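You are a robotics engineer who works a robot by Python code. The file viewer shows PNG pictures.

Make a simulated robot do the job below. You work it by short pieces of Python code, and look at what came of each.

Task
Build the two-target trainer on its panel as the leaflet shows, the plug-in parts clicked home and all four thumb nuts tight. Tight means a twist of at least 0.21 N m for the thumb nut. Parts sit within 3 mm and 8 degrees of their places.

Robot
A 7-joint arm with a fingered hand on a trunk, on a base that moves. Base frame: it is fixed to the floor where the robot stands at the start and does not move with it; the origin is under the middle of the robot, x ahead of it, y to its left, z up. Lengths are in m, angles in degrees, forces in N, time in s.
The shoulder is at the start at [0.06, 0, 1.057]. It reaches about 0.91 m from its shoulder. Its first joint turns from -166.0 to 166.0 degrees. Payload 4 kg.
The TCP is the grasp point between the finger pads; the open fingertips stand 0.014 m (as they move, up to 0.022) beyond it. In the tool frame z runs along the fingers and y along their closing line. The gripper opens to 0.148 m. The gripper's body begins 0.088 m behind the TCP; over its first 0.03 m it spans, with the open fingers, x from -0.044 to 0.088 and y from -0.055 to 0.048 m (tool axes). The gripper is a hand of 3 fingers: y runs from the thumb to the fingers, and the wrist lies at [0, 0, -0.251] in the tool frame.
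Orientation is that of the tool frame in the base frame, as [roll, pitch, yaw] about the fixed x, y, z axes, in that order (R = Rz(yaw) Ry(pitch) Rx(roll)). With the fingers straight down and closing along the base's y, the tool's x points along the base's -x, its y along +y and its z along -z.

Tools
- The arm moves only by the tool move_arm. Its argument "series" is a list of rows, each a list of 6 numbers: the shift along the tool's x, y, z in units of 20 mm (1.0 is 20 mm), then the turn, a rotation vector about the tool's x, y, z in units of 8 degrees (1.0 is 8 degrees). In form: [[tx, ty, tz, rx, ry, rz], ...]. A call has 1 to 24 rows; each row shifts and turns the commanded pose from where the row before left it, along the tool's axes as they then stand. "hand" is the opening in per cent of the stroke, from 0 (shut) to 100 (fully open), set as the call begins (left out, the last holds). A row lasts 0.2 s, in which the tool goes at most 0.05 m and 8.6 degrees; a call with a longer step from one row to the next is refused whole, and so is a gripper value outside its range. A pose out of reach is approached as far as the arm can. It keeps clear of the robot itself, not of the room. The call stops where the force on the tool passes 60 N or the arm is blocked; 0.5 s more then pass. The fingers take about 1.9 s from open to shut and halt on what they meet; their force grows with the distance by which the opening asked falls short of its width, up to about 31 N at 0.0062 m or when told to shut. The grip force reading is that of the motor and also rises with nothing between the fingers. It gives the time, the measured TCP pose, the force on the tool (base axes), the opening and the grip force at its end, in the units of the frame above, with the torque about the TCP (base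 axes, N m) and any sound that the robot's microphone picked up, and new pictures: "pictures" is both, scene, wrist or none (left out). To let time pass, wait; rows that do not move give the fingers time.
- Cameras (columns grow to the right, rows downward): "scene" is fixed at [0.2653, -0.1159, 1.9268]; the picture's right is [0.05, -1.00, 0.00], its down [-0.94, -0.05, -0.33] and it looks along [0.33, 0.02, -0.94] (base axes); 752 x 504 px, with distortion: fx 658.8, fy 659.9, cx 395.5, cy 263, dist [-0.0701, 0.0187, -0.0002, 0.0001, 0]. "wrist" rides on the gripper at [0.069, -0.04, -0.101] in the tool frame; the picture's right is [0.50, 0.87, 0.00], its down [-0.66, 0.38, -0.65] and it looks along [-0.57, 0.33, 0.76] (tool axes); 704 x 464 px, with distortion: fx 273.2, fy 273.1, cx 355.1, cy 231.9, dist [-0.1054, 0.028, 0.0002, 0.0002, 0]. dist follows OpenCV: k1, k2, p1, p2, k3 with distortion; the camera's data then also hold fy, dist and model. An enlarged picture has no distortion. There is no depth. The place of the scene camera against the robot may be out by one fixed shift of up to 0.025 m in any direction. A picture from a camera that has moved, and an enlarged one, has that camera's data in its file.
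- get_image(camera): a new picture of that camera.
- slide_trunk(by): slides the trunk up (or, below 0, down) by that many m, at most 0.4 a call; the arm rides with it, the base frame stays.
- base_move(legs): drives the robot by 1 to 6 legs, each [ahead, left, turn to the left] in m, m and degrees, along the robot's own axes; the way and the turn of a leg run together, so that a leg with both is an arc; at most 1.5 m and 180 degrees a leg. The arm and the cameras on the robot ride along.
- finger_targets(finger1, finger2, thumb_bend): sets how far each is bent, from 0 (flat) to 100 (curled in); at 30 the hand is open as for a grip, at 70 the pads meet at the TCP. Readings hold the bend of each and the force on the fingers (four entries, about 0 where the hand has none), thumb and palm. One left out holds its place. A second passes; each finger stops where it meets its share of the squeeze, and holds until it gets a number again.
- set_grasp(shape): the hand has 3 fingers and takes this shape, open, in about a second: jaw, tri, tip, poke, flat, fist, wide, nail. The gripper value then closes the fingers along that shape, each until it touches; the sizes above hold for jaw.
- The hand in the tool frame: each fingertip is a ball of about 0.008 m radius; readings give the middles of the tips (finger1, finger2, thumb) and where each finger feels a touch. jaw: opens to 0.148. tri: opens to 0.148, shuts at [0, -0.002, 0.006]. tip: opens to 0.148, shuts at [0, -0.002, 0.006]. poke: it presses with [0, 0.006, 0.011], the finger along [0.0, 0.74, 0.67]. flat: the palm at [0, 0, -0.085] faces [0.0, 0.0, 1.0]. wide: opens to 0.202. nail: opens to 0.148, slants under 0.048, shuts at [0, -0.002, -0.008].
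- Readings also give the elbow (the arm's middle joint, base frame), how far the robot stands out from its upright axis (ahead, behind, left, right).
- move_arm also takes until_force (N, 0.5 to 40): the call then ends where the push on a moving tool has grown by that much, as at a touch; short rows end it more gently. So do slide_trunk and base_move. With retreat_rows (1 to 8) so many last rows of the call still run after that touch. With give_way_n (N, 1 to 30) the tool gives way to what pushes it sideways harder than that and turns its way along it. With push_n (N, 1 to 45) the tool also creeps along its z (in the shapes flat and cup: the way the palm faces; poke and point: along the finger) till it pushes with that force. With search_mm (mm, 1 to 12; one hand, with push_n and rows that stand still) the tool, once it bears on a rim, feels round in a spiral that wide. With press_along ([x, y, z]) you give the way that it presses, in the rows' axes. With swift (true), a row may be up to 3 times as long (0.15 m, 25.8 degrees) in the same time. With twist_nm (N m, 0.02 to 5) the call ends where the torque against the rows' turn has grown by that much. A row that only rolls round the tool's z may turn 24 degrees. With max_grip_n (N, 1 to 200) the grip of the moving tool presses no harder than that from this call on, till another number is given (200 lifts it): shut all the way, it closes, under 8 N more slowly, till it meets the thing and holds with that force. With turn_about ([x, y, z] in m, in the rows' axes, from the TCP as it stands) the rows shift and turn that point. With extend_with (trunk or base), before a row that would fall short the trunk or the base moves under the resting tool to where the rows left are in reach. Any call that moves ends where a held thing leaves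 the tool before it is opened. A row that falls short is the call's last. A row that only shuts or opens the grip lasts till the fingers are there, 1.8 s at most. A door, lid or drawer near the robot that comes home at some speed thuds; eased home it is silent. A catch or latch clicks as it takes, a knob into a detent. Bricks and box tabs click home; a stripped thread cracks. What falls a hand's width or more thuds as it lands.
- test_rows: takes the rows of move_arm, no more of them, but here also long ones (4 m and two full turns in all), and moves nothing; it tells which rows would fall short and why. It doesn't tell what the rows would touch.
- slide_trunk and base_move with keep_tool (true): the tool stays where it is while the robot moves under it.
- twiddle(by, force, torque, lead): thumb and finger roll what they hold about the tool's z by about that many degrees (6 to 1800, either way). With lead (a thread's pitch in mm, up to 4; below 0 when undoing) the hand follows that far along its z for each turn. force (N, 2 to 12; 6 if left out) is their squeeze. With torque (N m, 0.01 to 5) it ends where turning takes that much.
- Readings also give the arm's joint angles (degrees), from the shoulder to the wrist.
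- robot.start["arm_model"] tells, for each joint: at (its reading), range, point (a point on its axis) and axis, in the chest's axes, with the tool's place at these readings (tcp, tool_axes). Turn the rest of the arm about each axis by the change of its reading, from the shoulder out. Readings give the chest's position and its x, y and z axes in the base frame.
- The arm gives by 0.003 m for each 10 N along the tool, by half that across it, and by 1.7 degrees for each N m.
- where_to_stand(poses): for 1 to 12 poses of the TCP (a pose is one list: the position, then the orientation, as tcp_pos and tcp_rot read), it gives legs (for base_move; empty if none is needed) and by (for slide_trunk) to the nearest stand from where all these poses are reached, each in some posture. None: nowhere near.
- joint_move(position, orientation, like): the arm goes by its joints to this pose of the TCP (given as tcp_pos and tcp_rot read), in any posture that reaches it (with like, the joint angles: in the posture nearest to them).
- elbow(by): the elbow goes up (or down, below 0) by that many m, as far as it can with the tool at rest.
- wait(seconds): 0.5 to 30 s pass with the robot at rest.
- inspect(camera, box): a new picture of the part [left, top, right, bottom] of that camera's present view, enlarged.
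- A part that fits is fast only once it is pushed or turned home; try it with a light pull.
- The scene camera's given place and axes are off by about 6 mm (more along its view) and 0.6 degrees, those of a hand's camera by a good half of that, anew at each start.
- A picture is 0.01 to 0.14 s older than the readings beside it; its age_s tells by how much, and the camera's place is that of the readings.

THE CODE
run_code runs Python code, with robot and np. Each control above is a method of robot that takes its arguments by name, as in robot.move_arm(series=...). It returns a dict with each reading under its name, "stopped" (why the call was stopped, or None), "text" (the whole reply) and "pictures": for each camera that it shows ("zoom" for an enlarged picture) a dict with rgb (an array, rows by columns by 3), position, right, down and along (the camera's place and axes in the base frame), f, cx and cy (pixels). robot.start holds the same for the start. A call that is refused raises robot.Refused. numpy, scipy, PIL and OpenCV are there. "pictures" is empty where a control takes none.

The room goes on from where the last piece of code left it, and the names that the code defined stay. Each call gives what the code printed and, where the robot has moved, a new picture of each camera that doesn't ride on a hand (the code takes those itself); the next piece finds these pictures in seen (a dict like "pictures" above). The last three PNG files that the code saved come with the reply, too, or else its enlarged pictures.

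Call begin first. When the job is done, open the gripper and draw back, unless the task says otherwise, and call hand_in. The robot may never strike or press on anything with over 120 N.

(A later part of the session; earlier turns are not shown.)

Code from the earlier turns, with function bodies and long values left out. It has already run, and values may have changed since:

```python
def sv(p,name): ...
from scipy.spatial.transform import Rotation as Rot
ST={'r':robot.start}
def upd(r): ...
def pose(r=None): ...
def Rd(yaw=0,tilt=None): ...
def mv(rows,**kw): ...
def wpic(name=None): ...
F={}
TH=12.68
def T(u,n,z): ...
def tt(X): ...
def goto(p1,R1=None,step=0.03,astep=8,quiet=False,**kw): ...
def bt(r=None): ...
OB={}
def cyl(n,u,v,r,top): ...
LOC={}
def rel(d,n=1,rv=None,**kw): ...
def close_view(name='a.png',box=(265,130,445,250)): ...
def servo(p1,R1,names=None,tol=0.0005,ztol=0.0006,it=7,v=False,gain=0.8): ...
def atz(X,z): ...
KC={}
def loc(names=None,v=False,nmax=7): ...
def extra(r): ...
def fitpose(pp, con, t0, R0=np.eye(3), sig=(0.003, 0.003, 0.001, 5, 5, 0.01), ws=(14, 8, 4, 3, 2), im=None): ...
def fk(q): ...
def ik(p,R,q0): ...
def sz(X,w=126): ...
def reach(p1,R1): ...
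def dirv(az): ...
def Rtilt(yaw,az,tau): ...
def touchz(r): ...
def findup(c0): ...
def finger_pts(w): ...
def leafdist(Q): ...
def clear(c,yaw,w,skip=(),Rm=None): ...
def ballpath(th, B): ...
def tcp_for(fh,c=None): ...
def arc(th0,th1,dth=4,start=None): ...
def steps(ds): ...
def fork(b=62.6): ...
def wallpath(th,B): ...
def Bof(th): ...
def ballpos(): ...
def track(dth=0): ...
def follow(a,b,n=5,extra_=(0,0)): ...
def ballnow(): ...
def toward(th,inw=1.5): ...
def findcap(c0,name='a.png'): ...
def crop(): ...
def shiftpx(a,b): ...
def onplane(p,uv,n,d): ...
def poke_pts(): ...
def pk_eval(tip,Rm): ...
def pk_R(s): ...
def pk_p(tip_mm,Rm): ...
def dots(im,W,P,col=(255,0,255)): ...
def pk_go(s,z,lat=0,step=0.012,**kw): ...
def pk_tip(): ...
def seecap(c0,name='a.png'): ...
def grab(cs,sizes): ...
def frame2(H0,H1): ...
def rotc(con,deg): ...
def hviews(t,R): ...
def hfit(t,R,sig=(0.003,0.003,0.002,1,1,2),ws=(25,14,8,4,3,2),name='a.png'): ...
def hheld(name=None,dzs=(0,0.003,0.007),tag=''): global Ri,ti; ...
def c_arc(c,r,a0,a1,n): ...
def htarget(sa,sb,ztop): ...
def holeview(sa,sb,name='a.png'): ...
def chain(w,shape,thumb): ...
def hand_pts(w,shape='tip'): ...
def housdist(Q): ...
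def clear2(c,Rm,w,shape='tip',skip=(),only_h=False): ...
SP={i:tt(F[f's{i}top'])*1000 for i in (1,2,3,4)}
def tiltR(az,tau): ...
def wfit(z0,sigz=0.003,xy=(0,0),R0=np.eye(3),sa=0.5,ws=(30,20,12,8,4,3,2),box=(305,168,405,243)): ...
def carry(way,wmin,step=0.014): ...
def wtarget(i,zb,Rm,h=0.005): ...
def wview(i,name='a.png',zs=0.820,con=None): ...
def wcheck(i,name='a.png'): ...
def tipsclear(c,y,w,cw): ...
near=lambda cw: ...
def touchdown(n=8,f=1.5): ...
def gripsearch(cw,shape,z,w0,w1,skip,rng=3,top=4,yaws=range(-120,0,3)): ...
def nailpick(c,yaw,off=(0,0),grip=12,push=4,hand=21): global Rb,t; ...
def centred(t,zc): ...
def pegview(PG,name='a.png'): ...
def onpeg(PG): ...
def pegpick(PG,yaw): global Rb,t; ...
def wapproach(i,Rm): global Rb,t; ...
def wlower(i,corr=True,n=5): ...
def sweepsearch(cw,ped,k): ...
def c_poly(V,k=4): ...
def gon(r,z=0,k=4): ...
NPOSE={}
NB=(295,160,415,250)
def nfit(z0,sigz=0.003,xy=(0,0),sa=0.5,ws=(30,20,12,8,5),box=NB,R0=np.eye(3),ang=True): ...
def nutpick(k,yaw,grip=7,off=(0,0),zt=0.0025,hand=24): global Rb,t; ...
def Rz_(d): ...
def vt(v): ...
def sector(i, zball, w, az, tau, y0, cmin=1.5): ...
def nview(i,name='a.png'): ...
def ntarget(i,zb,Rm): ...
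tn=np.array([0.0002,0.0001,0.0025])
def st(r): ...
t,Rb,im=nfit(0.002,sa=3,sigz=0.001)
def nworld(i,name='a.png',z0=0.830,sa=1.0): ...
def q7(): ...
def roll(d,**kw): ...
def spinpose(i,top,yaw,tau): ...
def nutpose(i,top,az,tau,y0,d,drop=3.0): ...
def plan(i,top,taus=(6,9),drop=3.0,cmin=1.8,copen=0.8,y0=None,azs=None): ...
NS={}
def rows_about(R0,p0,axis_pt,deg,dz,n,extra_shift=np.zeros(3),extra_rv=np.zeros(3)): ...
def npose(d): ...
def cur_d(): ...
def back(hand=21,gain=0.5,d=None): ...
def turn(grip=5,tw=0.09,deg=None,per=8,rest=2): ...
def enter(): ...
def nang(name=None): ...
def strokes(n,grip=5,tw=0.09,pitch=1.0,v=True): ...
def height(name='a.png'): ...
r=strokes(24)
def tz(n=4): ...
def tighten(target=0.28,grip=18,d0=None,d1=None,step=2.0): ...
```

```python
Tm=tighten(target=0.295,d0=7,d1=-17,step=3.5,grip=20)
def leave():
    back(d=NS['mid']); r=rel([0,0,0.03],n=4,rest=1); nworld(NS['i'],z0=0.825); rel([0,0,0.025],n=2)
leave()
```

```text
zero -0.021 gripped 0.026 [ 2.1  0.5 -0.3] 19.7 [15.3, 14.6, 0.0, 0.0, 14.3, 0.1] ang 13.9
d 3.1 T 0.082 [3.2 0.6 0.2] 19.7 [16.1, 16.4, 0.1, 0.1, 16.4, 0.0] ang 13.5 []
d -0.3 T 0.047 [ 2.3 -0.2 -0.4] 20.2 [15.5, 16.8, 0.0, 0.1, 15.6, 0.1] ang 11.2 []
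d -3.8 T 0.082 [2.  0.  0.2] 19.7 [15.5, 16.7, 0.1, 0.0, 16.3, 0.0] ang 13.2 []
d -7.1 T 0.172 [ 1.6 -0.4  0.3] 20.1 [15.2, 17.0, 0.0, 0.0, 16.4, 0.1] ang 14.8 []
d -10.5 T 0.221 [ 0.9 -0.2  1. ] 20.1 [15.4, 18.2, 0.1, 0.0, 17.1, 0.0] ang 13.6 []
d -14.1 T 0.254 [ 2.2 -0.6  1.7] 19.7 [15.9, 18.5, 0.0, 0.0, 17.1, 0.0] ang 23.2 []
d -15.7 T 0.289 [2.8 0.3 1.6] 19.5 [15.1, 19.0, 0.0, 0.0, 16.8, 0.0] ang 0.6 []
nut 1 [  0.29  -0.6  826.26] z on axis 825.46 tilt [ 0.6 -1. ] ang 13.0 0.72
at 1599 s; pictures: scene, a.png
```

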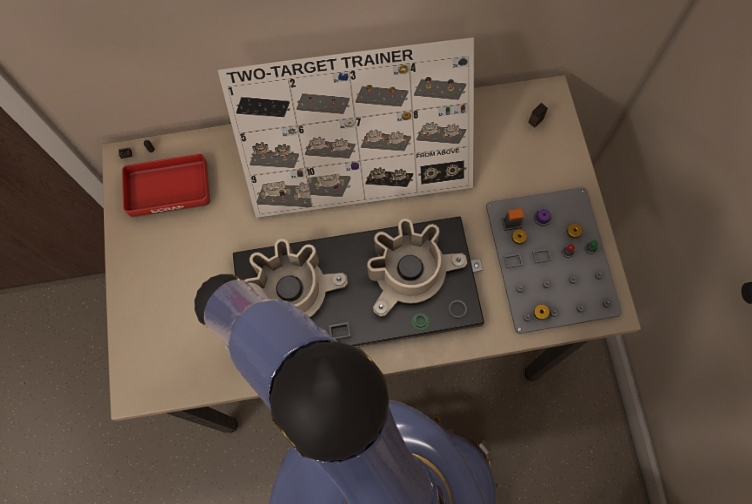

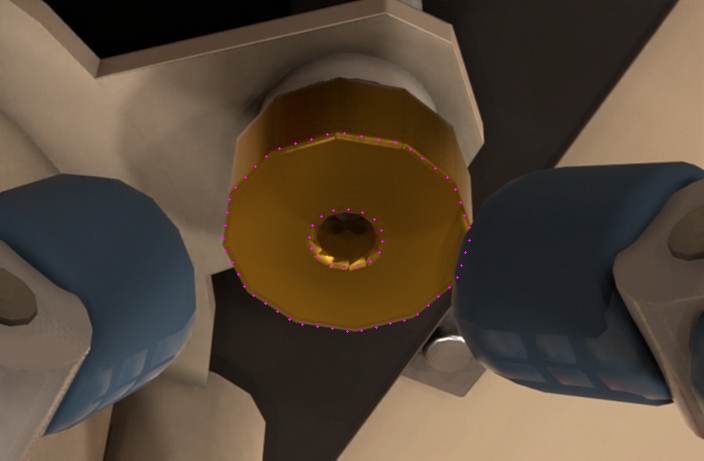

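```python
def tighten(target=0.30,grip=20,d0=None,d1=None,step=3.0,v=True):
    back(d=d0); a0=nang()[0]
    r=mv([[0]*6]*3,hand=0,max_grip_n=grip); T0,F0,r=tz(2); log=[]
    d1=NS['d1'] if d1 is None else d1; Tm=0; Tmax=0
    while cur_d()-1.0>d1:
        pc,Rc=npose(cur_d()); s=min(step if Tm<target-0.04 else 2.0,cur_d()-d1)
        r=mv(rows_about(Rc,pc,F[f"s{NS['i']}top"],-s,0,1),twist_nm=0.15); ex=extra(r)
        Tm,F_,r=tz(5 if Tm>0.2 else 2); log.append('%.0f:%.3f'%(cur_d(),Tm)+(str(ex) if ex else '')); Tmax=max(Tmax,Tm)
        if Tm>target:
            Tm=tz(8)[0]; log.append('confirm %.3f'%Tm)
            if Tm>target-0.012: break
    print(' '.join(log),F_,r['gripper_force'],r['finger forces'])
    back(d=d0); a1=nang()[0]; print('   nut angle %.1f -> %.1f, turned %.1f'%(a0,a1,(a0-a1+5)%30-5))
    return Tm
enter()
for k in range(3):
    Tm=tighten(d0=8,d1=-26)
    if Tm>0.288: break
leave()
```

```text
servo 1 [0.53 0.46 0.14] ang 0.09 ['sockR:0.68', 'lug1:0.36', 'red:0.73', 'st2:0.53', 'ws2:0.72', 'lug2:0.54']
servo 1 [-0.39  0.36  0.42] ang 0.14 ['sockR:0.73', 'ws1:0.16', 'red:0.74', 'st2:0.61', 'ws2:0.70', 'lug2:0.49']
[-169.3  -63.8  829.3] yaw -4.2 [-0.2, 1.1, -0.4] Tz 0.0 [0.0, 0.1, 0.0, 0.0, 0.0, 0.0] 0.0299  []
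off [ 0.0001 -0.0001 -0.0009]
5:0.118 2:0.108 -1:0.085 -4:0.019 -7:0.063 -10:0.122 -13:0.187 -16:0.225 -19:0.258 -22:0.266 -24:0.284 -26:0.306 confirm 0.274 [-0.  -0.4  0.2] 20.2 [18.7, 18.6, 0.0, 0.0, 19.8, 0.0]
   nut angle 12.0 -> 3.2, turned 8.8
5:0.071 3:0.204 -1:0.277 -2:0.304 confirm 0.298 [-0.  -1.8  0.4] 19.9 [18.9, 19.0, 0.0, 0.0, 19.7, 0.0]
   nut angle 5.3 -> 28.5, turned 6.7
nut 1 [  0.29  -1.   826.99] z on axis 825.70 tilt [-0.6  0.1] ang 28.8 0.84
at 1665 s; pictures: scene, a.png
```

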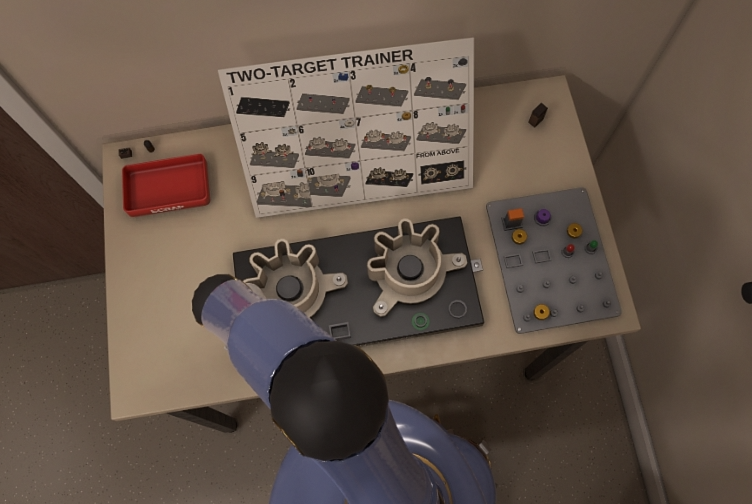

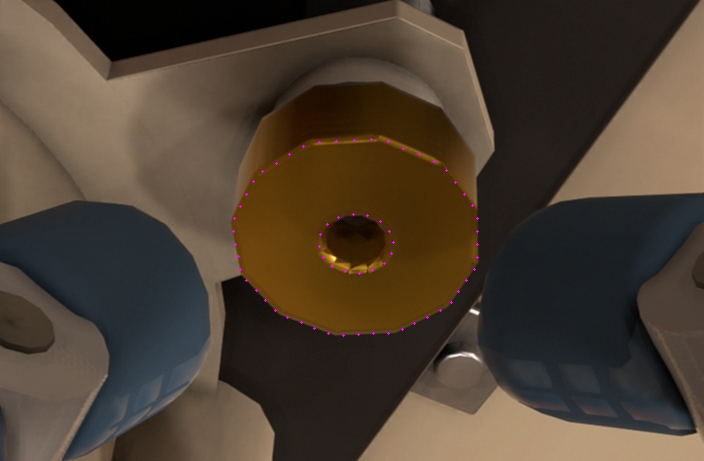

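```python
cyl('nut1',SP[1][0],SP[1][1],14,826); KC.pop('ws1')
c=tt(NPOSE['C'][0])*1000
print([(y,clear2(np.r_[c[:2],781.5],Rd(TH+y),35,skip=('nutC','tray','table'))[0]) for y in range(-120,0,6)])
goto(T(-0.1,-0.08,0.895),Rd(TH-10),quiet=True); goto(T(0.30,-0.03,0.895),Rd(TH-60),quiet=True); goto(T(0.42,0.025,0.87),Rd(TH-88),quiet=True)
nutpick('C',-88)
```

```text
[(-120, -8.6), (-114, -8.3), (-108, -5.5), (-102, -2.0), (-96, 1.7), (-90, 5.4), (-84, 3.8), (-78, 0.0), (-72, -3.5), (-66, -6.5), (-60, -8.2), (-54, -8.0), (-48, -5.9), (-42, -2.8), (-36, 0.8), (-30, 4.5), (-24, 1.5), (-18, -2.7), (-12, -7.1), (-6, -9.0)]
nut [ 3.5  -1.58 21.85] axis [2.1 0.1] ang 17.8 0.8
nut [ 1.16 -2.17 17.66] axis [0.1 0.3] ang 19.2 0.84
nut [-0.04 -0.76 11.72] axis [ 0.8 -0.2] ang 19.0 0.84
nut [-0.86  2.42  4.14] axis [-0.4  0. ] ang 18.1 0.81
t=1677.2 T=[425.2  28.3 786.6] yaw-TH=-88.3 tilt=(-0.0,0.0) F=(0.0,-0.7,0.7) Tq=[-0.01, 0.01, 0.0] w=0.0338 g=0.1 q7=-53.3 stop=None
t=1678.8 T=[425.2  28.3 786.3] yaw-TH=-88.3 tilt=(-0.0,0.0) F=(0.4,-0.2,-0.5) Tq=[0.0, -0.01, 0.0] w=0.0225 g=7.0 q7=-53.3 stop=None | mean force: [-0.11, -0.16, 0.13] | touch: [[0.0126, 0.0069, 0.0061], [-0.0127, 0.0066, 0.0062], [-0.0007, -0.0117, 0.0056]]
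nut [1.65 0.12 2.55] axis [ 4.2 -0.5] ang 16.1 0.7
t=1680.3 T=[424.9  28.5 797.7] yaw-TH=-88.3 tilt=(0.1,0.0) F=(-0.3,-0.3,-1.0) Tq=[0.0, 0.0, 0.03] w=0.0219 g=6.8 q7=-53.1 stop=None | touch: [[0.0134, 0.0068, 0.006], [-0.0119, 0.0071, 0.0056], [0.0005, -0.0121, 0.0059]]
nut [1.52 0.44 3.1 ] axis [ 3.1 -0.8] ang 15.4 0.73
at 1680 s; pictures: scene, a.png
```

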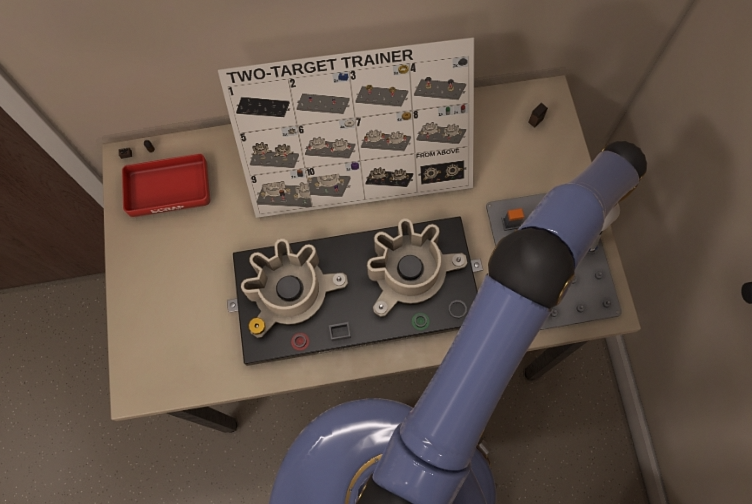

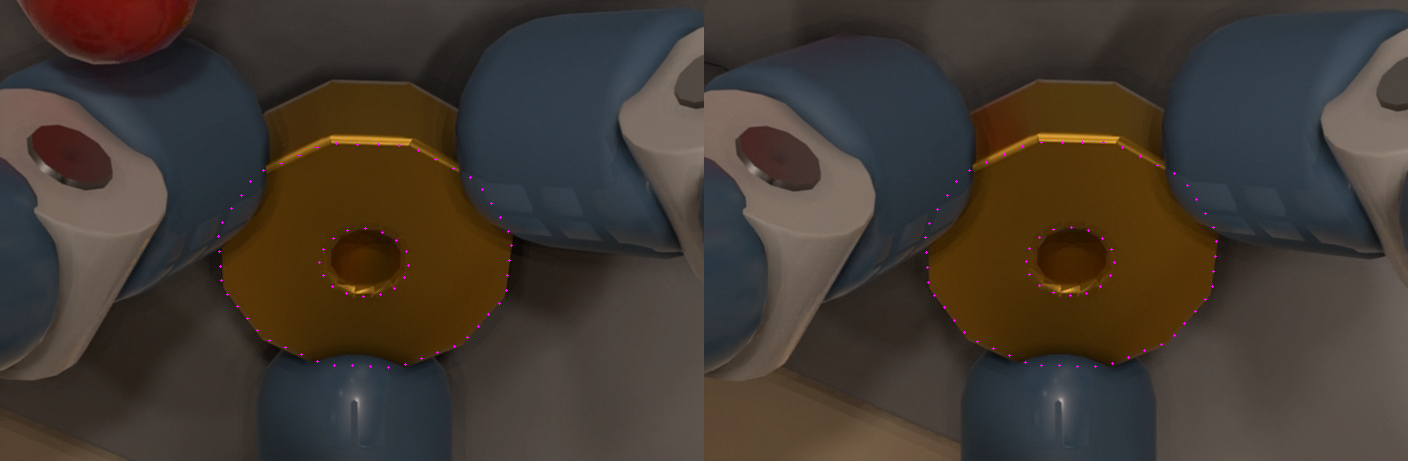

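```python
r=rel([0,0,-0.009],n=3,rest=1); f0=np.array(mv([[0]*6]*3)['mean force']); r=touchdown(n=6,f=f0[2]+0.8)
r=mv([[0]*6]*2,hand=22.5)
def nsettle(zt,n=3):
    global t,Rb
    for k in range(n):
        t,Rb,im=nfit(zt+0.001,sigz=0.002); e=t-np.array([0,0,zt])
        if np.abs(e).max()<0.0008: break
        r=rel(pose()[1]@e*0.9,rest=2)
        if r['mean force'][2]>1.5: print('touch',r['mean force']); break
nsettle(0.0016)
r=mv([[0]*6]*4,hand=0,max_grip_n=7); bt(r); r=mv([[0]*6]*2)
r=rel([0,0,0.015],n=3,rest=1); bt(r); t,Rb,im=nfit(0.002,sa=3,sigz=0.001); sv(im,'a.png')
```

```text
[426.4  29.4 787.9] [-0.02, 0.24, -0.43] [6.9, 6.7, 0.1, 0.1, 5.9, 0.1]
[424.8  29.4 786.5] [-0.1, 0.18, -0.87] [7.0, 6.7, 0.0, 0.0, 5.9, 0.0]
[425.5  29.2 785. ] [0.28, 0.01, -0.81] [7.3, 6.7, 0.0, 0.0, 6.1, 0.0]
[424.2  29.5 784.7] [-0.47, -0.08, 0.86] [7.7, 7.4, 0.0, 0.0, 6.8, 0.0]
nut [1.28 0.69 2.97] axis [-0.4  0.2] ang 17.8 0.81
nut [0.29 0.43 1.81] axis [-0.4  0.2] ang 17.8 0.83
t=1689.0 T=[424.2  29.3 783.5] yaw-TH=-88.3 tilt=(-0.0,0.0) F=(-0.2,-0.7,-0.6) Tq=[0.0, -0.04, 0.0] w=0.0232 g=4.7 q7=-53.0 stop=None | mean force: [-0.09, -0.37, 0.21] | touch: [[0.012, 0.0063, 0.0059], [-0.0121, 0.0065, 0.0058], [-0.0003, -0.0136, 0.0062]]
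t=1690.4 T=[424.   28.8 798.1] yaw-TH=-88.3 tilt=(0.1,0.1) F=(0.2,0.5,0.4) Tq=[0.04, 0.02, -0.01] w=0.0232 g=4.7 q7=-52.8 stop=None | touch: [[0.0128, 0.0061, 0.0062], [-0.0121, 0.0069, 0.0061], [-0.0004, -0.013, 0.006]]
nut [0.39 0.09 1.94] axis [ 2.6 -1. ] ang 16.7 0.73
at 1690 s; pictures: scene, a.png
```

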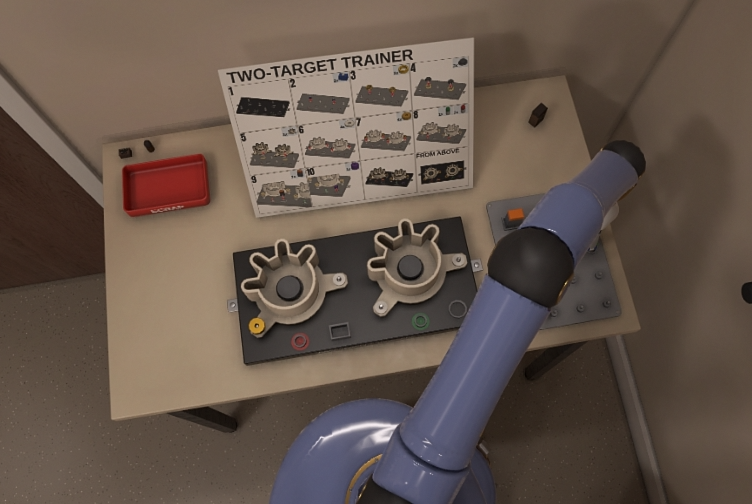

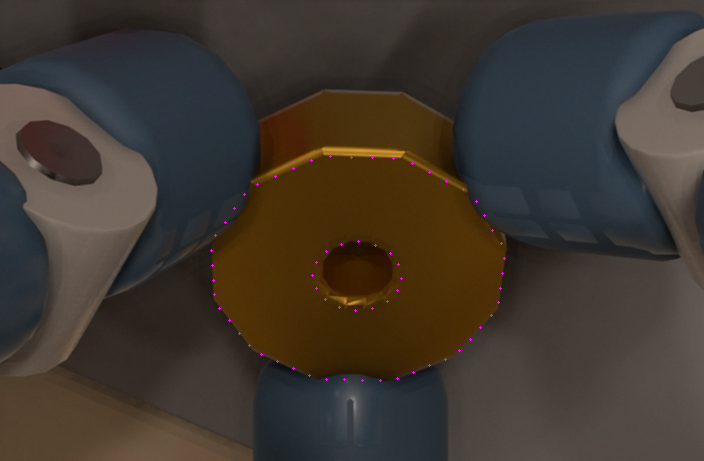

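```python
OB.pop('nutC')
def nplace(i,yaw):
    global t,Rb,tn
    Rn_=Rd(TH+yaw); KC.pop(f'st{i}',None)
    t,Rb,im=nfit(0.002,sa=3,sigz=0.001); c=centred(t,0.0025); print('centred',np.round(c*1000,2)); tn=np.array([c[0],c[1],0.0025]); loc(v=True)
    pt=ntarget(i,0.8228,Rn_); print('clear',clear2(tt(pt)*1000,Rn_,22,only_h=True),clear2(np.r_[SP[i][:2],832],Rn_,22,only_h=True),clear2(np.r_[SP[i][:2],833],Rn_,31,only_h=True))
    r=rel(pt-LOC['p'],n=5,rest=1,until_force=3); servo(pt,Rn_,it=3); nview(i,'b.png')
    f0=np.array(mv([[0]*6]*3)['mean force'])
    for k in range(12):
        r=rel([0,0,-0.001],rest=2); print(np.round(tt(r['tcp_pos'])*1000,1),np.round(np.array(r['mean force'])-f0,2),r['finger forces'],extra(r))
        if r['mean force'][2]-f0[2]>1.5: break
    t,Rb,im=nfit(0.002,sa=3,sigz=0.001); loc(v=True); nview(i); print('nut top',(LOC['p']+LOC['R']@t)[2])
carry([(424,28,835,-88),(395,0,855,-65),(340,-45,872,-40),(275,-75,885,-18),(200,-85,887,-4),(125,-85,887,-2),(70,-72,882,-1),(45.4,-62.3,862,-1)],0.019)
nplace(3,-1)
```

```text
t=1702.4 T=[ 43.4 -63.3 860.8] yaw-TH=-1.0 tilt=(-0.2,0.1) F=(0.2,-0.1,-0.5) Tq=[0.0, 0.0, 0.01] w=0.0234 g=5.2 q7=-86.1 stop=None | touch: [[0.0123, 0.007, 0.0059], [-0.0132, 0.0069, 0.0061], [0.0, -0.0134, 0.0062]]
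nut [0.11 0.45 2.27] axis [ 1.9 -2.5] ang 18.1 0.64
centred [-0.04  0.54  2.5 ]
loc [ 43.78 -62.3  860.21] yaw -1.05 tilt -0.05 0.04 ['ws3:0.30', 'lug3:0.45', 'sockG:0.57', 'green:0.54', 'rect:0.32', 'buzz:0.39', 'st2:0.32', 'ws2:0.63', 'lug2:0.50'] d [ 0.9  0.3 -0.4]
clear 8.3 6.0 5.5
servo 2 [-0.42 -0.01 -0.54] ang 0.11 ['ws3:0.18', 'lug3:0.25', 'sockG:0.55', 'green:0.51', 'buzz:0.29', 'st2:0.40', 'st4:0.38', 'ws2:0.52', 'ws4:0.61']
[ 46.2 -62.4 839.7] [-0.24  0.27 -0.13] [4.2, 3.7, 0.0, 0.1, 4.1, 0.1] []
[ 45.4 -63.  838.8] [ 0.53 -0.37  0.29] [4.3, 3.8, 0.0, 0.0, 4.0, 0.0] []
[ 45.3 -61.9 838.8] [ 0.12 -0.14 -0.06] [4.2, 3.8, 0.1, 0.0, 4.0, 0.1] []
[ 45.9 -62.9 837.2] [0.23 0.05 0.34] [4.4, 3.9, 0.0, 0.0, 3.9, 0.0] []
[ 46.  -62.2 837.1] [ 0.2  -0.35  0.27] [4.1, 3.7, 0.1, 0.0, 4.2, 0.0] []
[ 44.9 -62.7 836.8] [-0.01 -0.17  0.48] [3.9, 3.9, 0.1, 0.0, 4.5, 0.0] []
[ 44.7 -62.6 833.7] [-0.25 -0.76  0.01] [3.6, 3.9, 0.0, 0.0, 4.1, 0.0] []
[ 44.9 -62.2 832.1] [ 0.16 -2.77  1.34] [5.1, 5.5, 0.0, 0.0, 7.0, 0.0] []
[ 45.1 -62.2 831.6] [-1.33 -1.83  3.35] [5.7, 5.6, 0.0, 0.1, 7.3, 0.0] []
nut [ 0.96 -0.44  0.97] axis [ 1.6 -1.2] ang 17.5 0.66
loc [ 45.41 -62.18 831.86] yaw -0.97 tilt 0.02 0.20 ['ws3:0.23', 'lug3:0.22', 'sockG:0.56', 'green:0.49', 'buzz:0.35', 'rect:0.22', 'st2:0.40', 'st4:0.55', 'ws2:0.65', 'ws4:0.53'] d [0.1 0.1 0.2]
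nut top 0.8308828674952854
at 1713 s; pictures: scene, b.png, a.png
```

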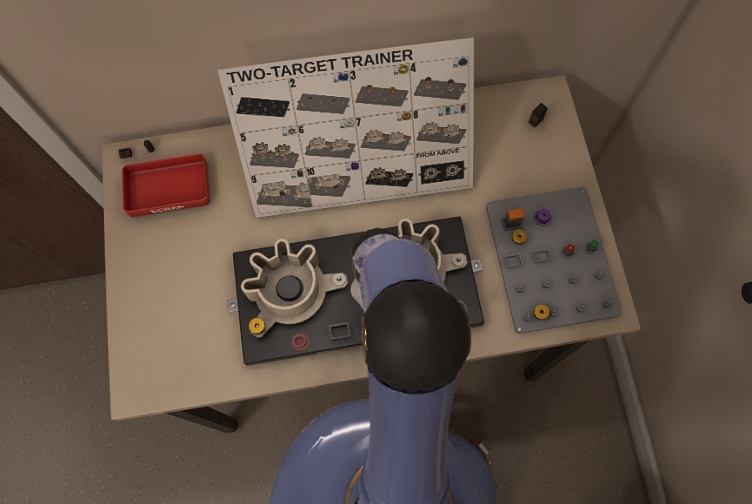

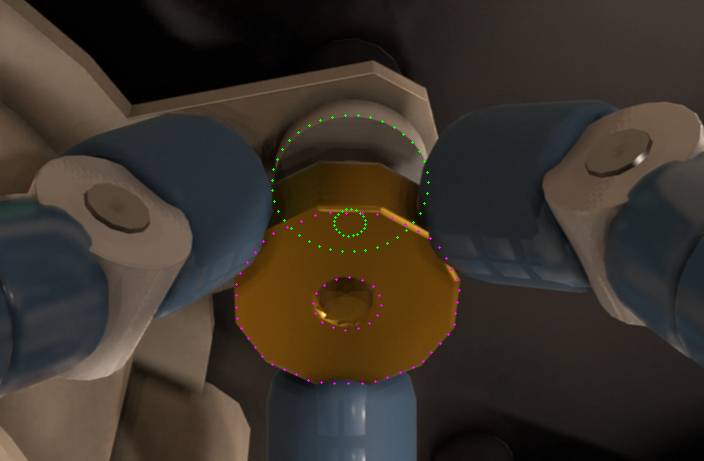

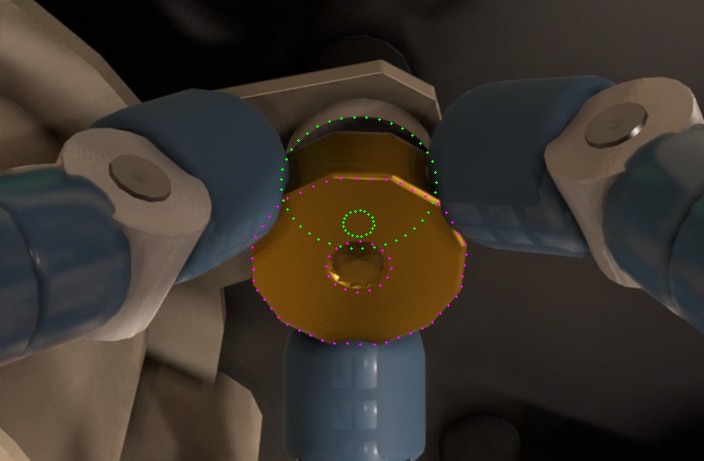

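```python
def nstart(i,deg=9):
    r=mv([[0,0,0,0,0,deg/3/8]]*3+[[0]*6]*2); st(r)
    r=rel([0,0,0.0008],rest=1); r=mv([[0]*6]*2,hand=21); st(r)
    r=rel([0,0,0.028],n=4,rv=[0,0,np.radians(deg*0.6)],rest=1); nworld(i,None,sa=3)
nstart(3)
NS.clear(); NS.update(i=3,top=830.2,az=105,tau=11,y0=-4,d0=9,d1=-30,mid=0,tot=0)
print([reach(*npose(d)) for d in (9,0,-30)])
enter(); print(ST['r']['joint angles']); height(None)
r=strokes(9); print(ST['r']['joint angles']); height()
```

```text
[ 45.5 -61.8 832. ] yaw -10.0 [-1.62, -0.85, -0.49] Tz 0.06 [4.7, 3.7, 0.0, 0.0, 4.9, 0.0] 0.0243  []
[ 44.7 -60.2 833.1] yaw -10.1 [-0.76, -0.28, -0.39] Tz 0.01 [0.1, 0.0, 0.0, 0.1, 0.1, 0.1] 0.029  []
nut 3 [  0.36  -0.68 830.71] z on axis 829.39 tilt [ 0.3 -1. ] ang 17.9 0.83
['every row is in reach', 'every row is in reach', 'every row is in reach']
servo 1 [ 0.33 -0.59 -0.74] ang 0.27 ['ws3:0.25', 'sockG:0.62', 'lug3:0.33', 'green:0.59', 'buzz:0.29', 'rect:0.39', 'st2:0.48', 'ws2:0.52', 'ws4:0.30']
servo 1 [-0.09  0.18  0.91] ang 0.46 ['sockG:0.72', 'ws3:0.19', 'lug3:0.22', 'green:0.69', 'buzz:0.41', 'rect:0.24', 'st2:0.44', 'ws2:0.63', 'ws4:0.19']
[ 44.5 -62.8 831.9] yaw -4.1 [-0.3, 0.5, 0.1] Tz 0.0 [0.0, 0.0, 0.0, 0.0, 0.0, 0.1] 0.0302  []
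off [-0.0003 -0.0009 -0.0001]
[22.6, 17.4, 15.9, 142.1, -2.1, 11.2, -92.5]
nut 3 [  0.6   -1.28 830.69] z on axis 829.41 tilt [ 0.  -0.5] ang 17.6 0.86
0 39 [ 44.5 -64.1 833.5] [-0.39, 1.32, 0.13] 0.03 [4.3, 3.5, 4.4] 0.0247 []
1 39 [ 44.5 -63.  833.8] [-2.11, 0.61, -0.85] 0.0 [4.6, 4.6, 4.2] 0.0231 []
2 40 [ 44.8 -61.9 832.5] [-0.3, -0.93, -0.18] 0.05 [3.2, 3.5, 3.0] 0.0249 []
3 39 [ 42.7 -63.4 833.3] [0.73, -1.59, -0.3] -0.02 [2.6, 4.9, 4.0] 0.023 []
4 40 [ 45.  -63.1 833.8] [-1.12, 0.27, 0.16] 0.04 [4.5, 3.8, 3.4] 0.0253 []
5 39 [ 44.4 -62.9 831.8] [-3.22, 0.98, -0.03] 0.03 [5.3, 3.8, 3.2] 0.0258 []
6 40 [ 45.4 -61.6 832.5] [-0.61, -1.46, 0.69] 0.01 [2.9, 3.6, 2.8] 0.0254 []
7 39 [ 44.2 -63.  833.1] [-0.35, -2.43, -0.17] 0.01 [3.7, 5.7, 3.9] 0.0242 []
8 39 [ 44.5 -61.9 833.2] [-2.22, -0.32, 0.02] 0.04 [4.8, 4.3, 3.3] 0.0233 []
[-2.9, 16.4, -5.9, 142.7, -3.9, 10.0, -55.3]
nut 3 [  0.62  -1.3  829.82] z on axis 828.52 tilt [ 0.  -0.7] ang 19.1 0.83
at 1768 s; pictures: scene, a.png
```

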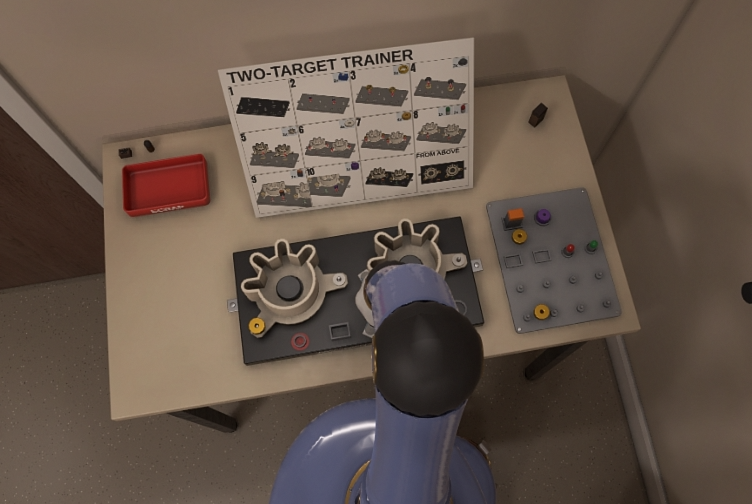

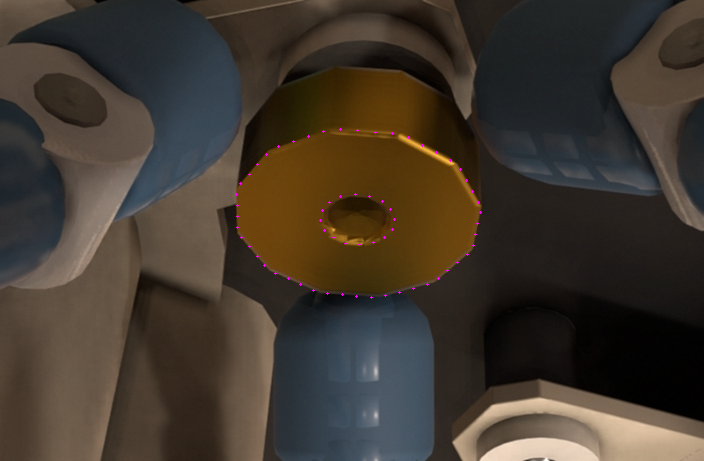

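```python
r=strokes(40,v=False); st(r); print(NS['tot'],NS['top']); height()
```

```text
[ 44.3 -62.5 828.2] yaw -28.6 [-0.2, -2.5, -0.3] Tz 0.06 [4.4, 4.6, 0.1, 0.1, 6.1, 0.0] 0.0244 stopped in row 5: the torque grew by the amount asked; the commanded pose is now the measured one ['stopped in row 5: the torque grew by the amount asked; the commanded pose is now the measured one']
1683.6268844519982 825.6
nut 3 [  0.51  -1.28 826.55] z on axis 825.29 tilt [ 0.2 -0.9] ang 4.1 0.88
at 1935 s; pictures: scene, a.png
```

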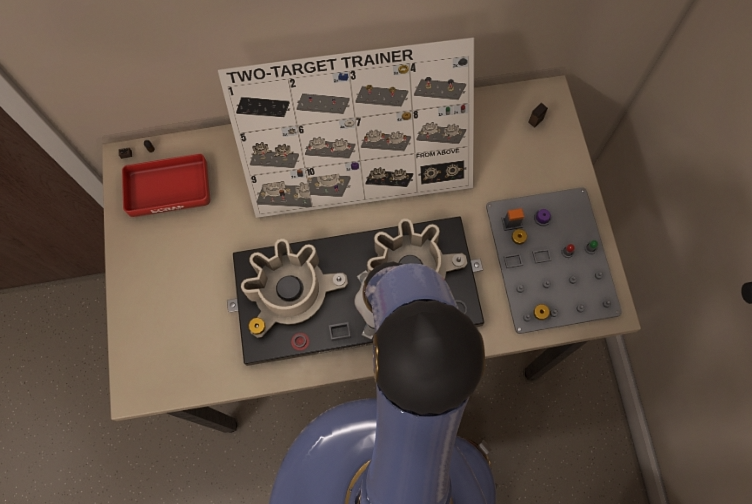

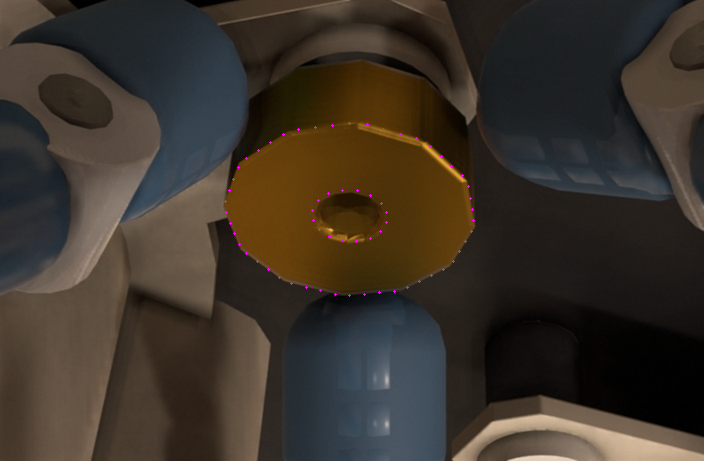

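```python
for k in range(7):
    Tm=tighten(d0=8,d1=-26)
    if Tm>0.288: break
close_view('a.png',NB)
```

```text
5:0.064 3:0.119 -1:0.123 -4:0.138 -7:0.132 -10:0.165 -12:0.138 -16:0.154 -18:0.159 -22:0.156 -24:0.162 -26:0.161 [-0.6 -0.9 -0.1] 19.9 [17.2, 16.9, 0.1, 0.0, 20.5, 0.0]
   nut angle 3.9 -> 4.0, turned -0.1
5:0.057 2:0.142 -1:0.199 -4:0.193 -7:0.203 -10:0.206 -12:0.224 -16:0.212 -19:0.132 -22:0.170 -25:0.204 -26:0.226 [10.4 -1.4  7.8] 19.7 [21.0, 0.0, 0.0, 0.0, 16.7, 0.1]
   nut angle 3.7 -> 4.9, turned -1.2
5:-0.080 3:0.033 -0:0.095 -3:0.155 -7:0.019 -10:0.061 -13:0.086 -16:0.090 -19:0.061 -22:-0.001 -25:0.052 -26:-0.001 [ -0.4 -16.8   8.9] 19.2 [0.0, 0.0, 0.0, 0.0, 24.0, 0.0]
   nut angle 11.7 -> 13.8, turned -2.1
5:-0.129 2:-0.063 -1:0.006 -4:0.054 -6:0.154 -10:0.015 -13:0.087 -16:0.112 -19:0.126 -22:0.121 -25:0.130 -26:0.147 [  4.  -19.5  20. ] 20.1 [0.0, 0.0, 0.0, 0.0, 29.8, 0.1]
   nut angle 11.7 -> 17.3, turned 24.4
5:-0.155 2:-0.093 -1:-0.039 -4:0.007 -6:0.103 -9:0.159 -12:0.240 -15:0.259 -19:0.083 -21:0.119 -24:0.144 -26:0.209 [ 12.6 -16.3  11.6] 19.7 [16.3, 17.0, 0.0, 0.1, 16.3, 0.0]
   nut angle 18.4 -> 7.7, turned 10.7
5:-0.119 2:0.010 -0:0.055 -4:0.157 -6:0.178 -9:0.195 -13:0.091 -16:0.061 -19:0.047 -22:-0.152 -25:-0.144 [-15.2 -10.2   7.4] 20.4 [0.0, 0.0, 0.0, 0.1, 20.5, 0.0]
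   nut angle 24.5 -> 6.0, turned 18.5
6:0.098 3:0.102 0:0.130 -3:0.201 -6:-0.025 -9:-0.020 -12:0.050 -15:0.030 -18:0.062 -21:0.052 -24:-0.119 -26:-0.149 [-23.6 -10.7  -3.4] 20.0 [16.5, 1.8, 0.0, 0.0, 21.0, 0.1]
   nut angle 4.8 -> 15.2, turned 19.6
at 2098 s; pictures: scene, a.png
```

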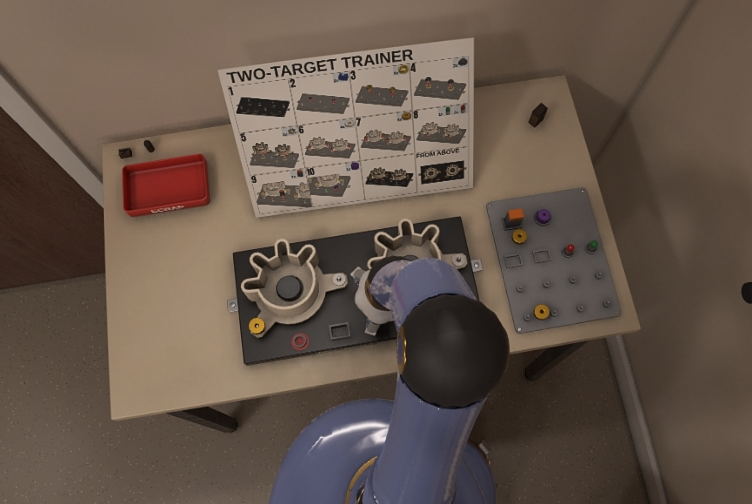

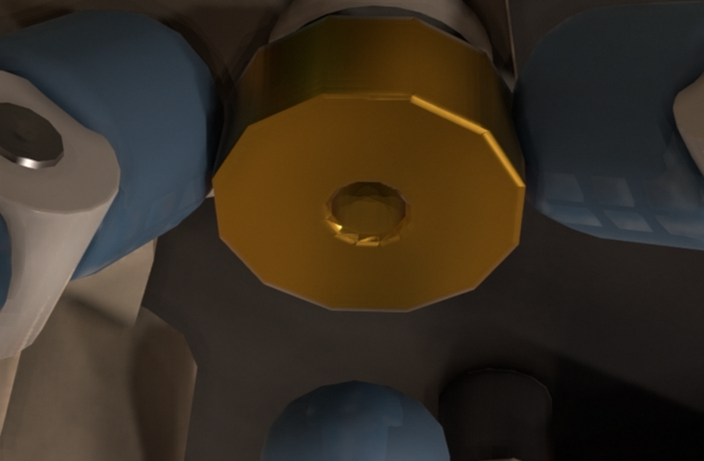

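```python
r=mv([[0]*6]*2); print(r['text'])
pc,Rc=npose(cur_d()); p,R=pose(); print('err',vt(p-pc)*1000,Rot.from_matrix(R@Rc.T).as_rotvec(degrees=True),NS['off'])
wpic('w.png')
r=rel([0,0,0.03],n=4,rest=2); st(r); print(r['joint angles']); nworld(3,z0=0.825)
```

```text
t: 2098.6
tcp_pos: [0.55, -0.0892, 0.8291]
tcp_rot: [176.5, 11.2, -163.6]
force: [-2.2, -0.2, -0.4]
mean force: [-1.64, 0.43, 0.02]
torque: [0.02, 0.03, -0.02]
width: 0.0315
gripper_force: 2.6
shape: tip
bend: [62.0, 61.0, 63.0]
finger forces: [4.7, 0.0, 0.0, 0.1, 3.4, 0.0]
fingertips: [[0.0184, 0.0133, 0.0063], [-0.0227, 0.0127, 0.0036], [-0.0006, -0.0206, 0.0061]]
touch: [[0.0154, 0.0073, 0.0073], -, [0.003, -0.015, 0.0051]]
joint angles: [32.5, 20.2, 26.1, 140.9, -14.5, 11.1, -89.1]
elbow: [0.3622, -0.1741, 1.3605]
joints allow a turn about the tool's z of: [340.0, -140.0]
trunk travel left (down, up): [-0.491, 0.099]
robot x, y, heading: [0.1587, -0.1543, 12.5]
stands out: [0.446, 0.346, 0.32, 0.309]
chest position: [0.1617, -0.1521, 1.0556]
chest axes: [[0.9769, 0.2136, 0.0001], [-0.2136, 0.9769, -0.0001], [-0.0001, 0.0001, 1.0]]
err [-4.6991  8.0618  0.6102] [ 0.1134 -0.807   0.    ] [-0.0003 -0.0009 -0.0001]
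[ 42.8 -56.5 848. ] yaw 3.7 [-0.3, 0.0, -0.6] Tz 0.01 [0.1, 0.0, 0.0, 0.0, 0.0, 0.0] 0.031 stopped in row 4: the held thing left the tool; the commanded pose is now the measured one ['stopped in row 4: the held thing left the tool; the commanded pose is now the measured one']
[37.8, 16.9, 31.7, 140.6, -11.2, 15.0, -91.9]
nut 3 [  0.52  -0.09 826.38] z on axis 825.96 tilt [1.5 1.2] ang 4.0 0.7
at 2100 s; pictures: scene, w.png, a.png
```

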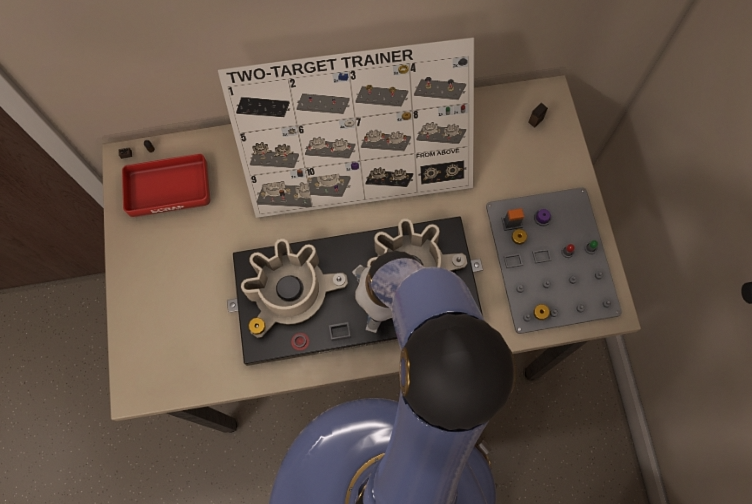

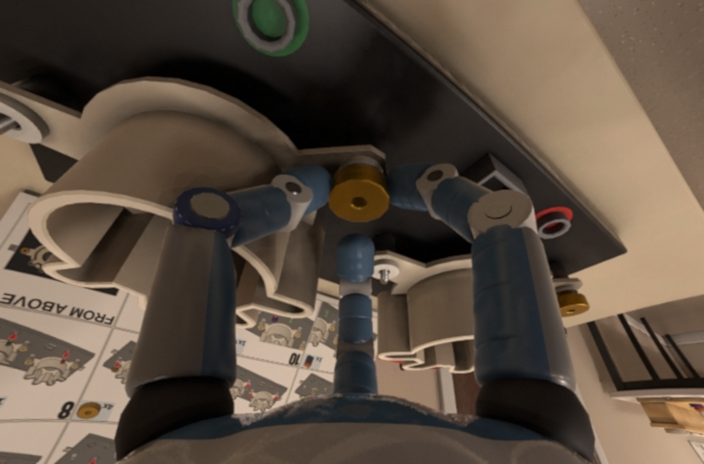

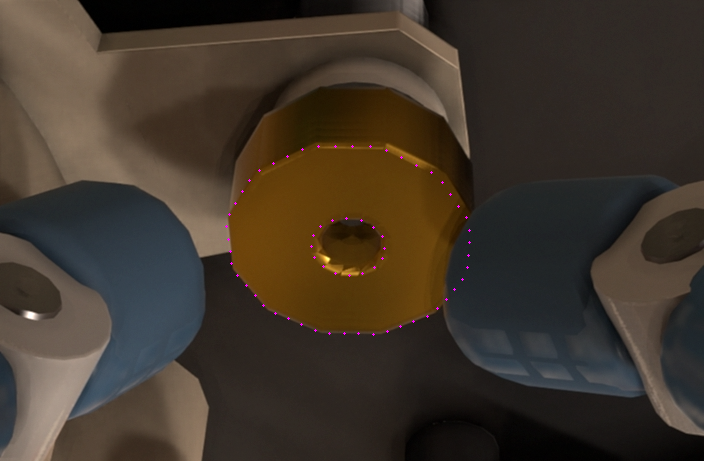

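```python
rel([0,0,0.045],n=3); goto(T(0.03,-0.02,0.91),Rd(TH-4),quiet=True)
r=upd(robot.base_move(legs=[[-0.07,-0.03,0]])); print(r['stopped'],r['robot x, y, heading'],np.round(tt(np.array(r['chest position']))*1000))
def tighten(target=0.30,grip=20,d0=None,d1=None,step=3.0,v=True):
    back(d=d0,gain=0.8); p,R=pose(); e=npose(cur_d())[0]-(p+NS['off'])
    if np.linalg.norm(e)>0.0025: print('recentre',np.round(e*1000,1)); rel(e*0.8,rest=1)
    a0=nang()[0]
    r=mv([[0]*6]*3,hand=0,max_grip_n=grip); T0,F_,r=tz(2); log=[]
    d1=NS['d1'] if d1 is None else d1; Tm=0
    while cur_d()-1.0>d1:
        pc,Rc=npose(cur_d()); s=min(step if Tm<target-0.04 else 2.0,cur_d()-d1)
        sh=np.array([F_[0],F_[1],0])*0.00006*(np.hypot(F_[0],F_[1])>1.5)
        r=mv(rows_about(Rc,pc,F[f"s{NS['i']}top"],-s,0,1,sh),twist_nm=0.15); ex=extra(r)
        Tm,F_,r=tz(5 if Tm>0.2 else 2); log.append('%.0f:%.3f'%(cur_d(),Tm)+(str(ex) if ex else ''))
        if np.linalg.norm(F_)>8: print(' '.join(log)); mv([[0]*6]*2,hand=21); raise RuntimeError(f"side force {F_} {r['joint angles']}")
        if Tm>target:
            Tm=tz(8)[0]; log.append('confirm %.3f'%Tm)
            if Tm>target-0.012: break
    print(' '.join(log),F_,r['gripper_force'],r['finger forces'])
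    back(d=d0); a1=nang()[0]; print('   nut angle %.1f -> %.1f, turned %.1f (mod 30)'%(a0,a1,(a0-a1+5)%30-5))
    return Tm
goto(atz(F['s3top'],0.89),Rd(TH-4),quiet=True); loc(v=True)
enter(); print(ST['r']['joint angles']); height()
```

```text
None [0.1027, -0.198, 12.3] [  47. -517. 1055.]
loc [ 44.38 -62.28 887.8 ] yaw -4.06 tilt -0.05 -0.07 ['lug3:0.42', 'sockG:0.59', 'green:0.55', 'rect:0.54', 'buzz:0.53', 'st2:0.41', 'ws2:0.70', 'st4:0.30', 'lug2:0.73'] d [ 0.4 -0.3  0.3]
servo 1 [ 0.26 -0.19 -0.19] ang 0.19 ['ws3:0.24', 'sockG:0.71', 'lug3:0.34', 'green:0.69', 'buzz:0.39', 'rect:0.33', 'st2:0.44', 'ws2:0.63', 'ws4:0.17']
servo 1 [-0.47 -0.11 -0.53] ang 0.32 ['sockG:0.70', 'ws3:0.21', 'lug3:0.20', 'green:0.68', 'buzz:0.29', 'rect:0.12', 'st2:0.31', 'ws2:0.47', 'ws4:0.22']
[ 46.  -64.2 828.2] yaw -4.4 [-0.6, -0.2, -0.4] Tz 0.04 [0.0, 0.0, 0.0, 0.0, 0.0, 0.0] 0.031  []
off [0.0005 0.     0.0002]
[23.5, 26.0, 24.9, 129.5, -25.9, 17.7, -63.9]
nut 3 [  0.61  -1.23 826.64] z on axis 825.41 tilt [ 0.1 -0.7] ang 2.1 0.86
at 2110 s; pictures: scene, a.png
```

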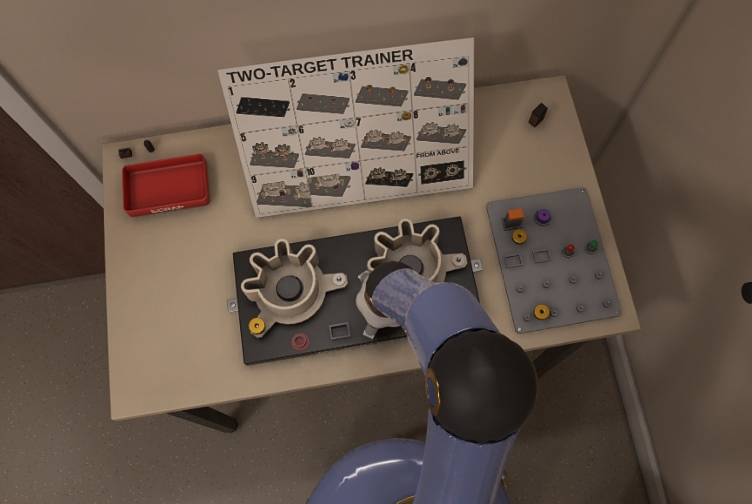

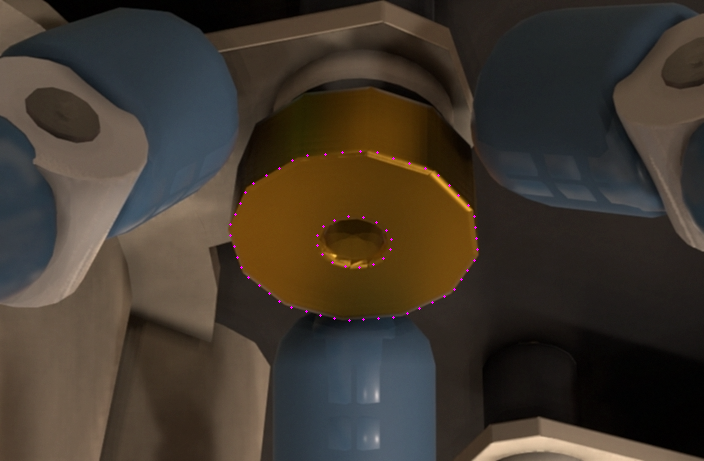

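```python
NS.update(drop=5.0,tau=8,az=90,top=825.7)
ds=list(range(-24,16,3)); print(ds); print([round(min(clear2(tt(npose(d)[0])*1000,npose(d)[1],w,only_h=True) for w in (21,31)),1) for d in ds])
pt,Rm=npose(0); servo(pt,Rm,it=3); NS['off']=(LOC['p']-pose()[0])*0.6
Tm=tighten(d0=8,d1=-13)
if Tm<0.288: Tm=tighten(d0=8,d1=-13)
close_view('a.png',NB)
```

```text
[-24, -21, -18, -15, -12, -9, -6, -3, 0, 3, 6, 9, 12, 15]
[-1.0, -0.5, 0.3, 1.4, 2.7, 4.2, 6.0, 7.8, 9.8, 9.0, 6.5, 4.0, 1.6, -0.8]
servo 2 [-0.23 -0.55 -0.07] ang 0.15 ['ws3:0.23', 'sockG:0.71', 'lug3:0.23', 'green:0.70', 'buzz:0.44', 'rect:0.21', 'st2:0.46', 'ws2:0.62', 'st4:0.13', 'lug2:0.59']
5:0.045 2:0.179 -1:0.205 -3:0.290 -6:0.295 -8:0.303 confirm 0.300 [ 3.2  2.  -0.1] 19.6 [18.6, 22.0, 0.1, 0.1, 18.7, 0.1]
   nut angle 1.7 -> 23.5, turned 8.3 (mod 30)
at 2129 s; pictures: scene, a.png
```

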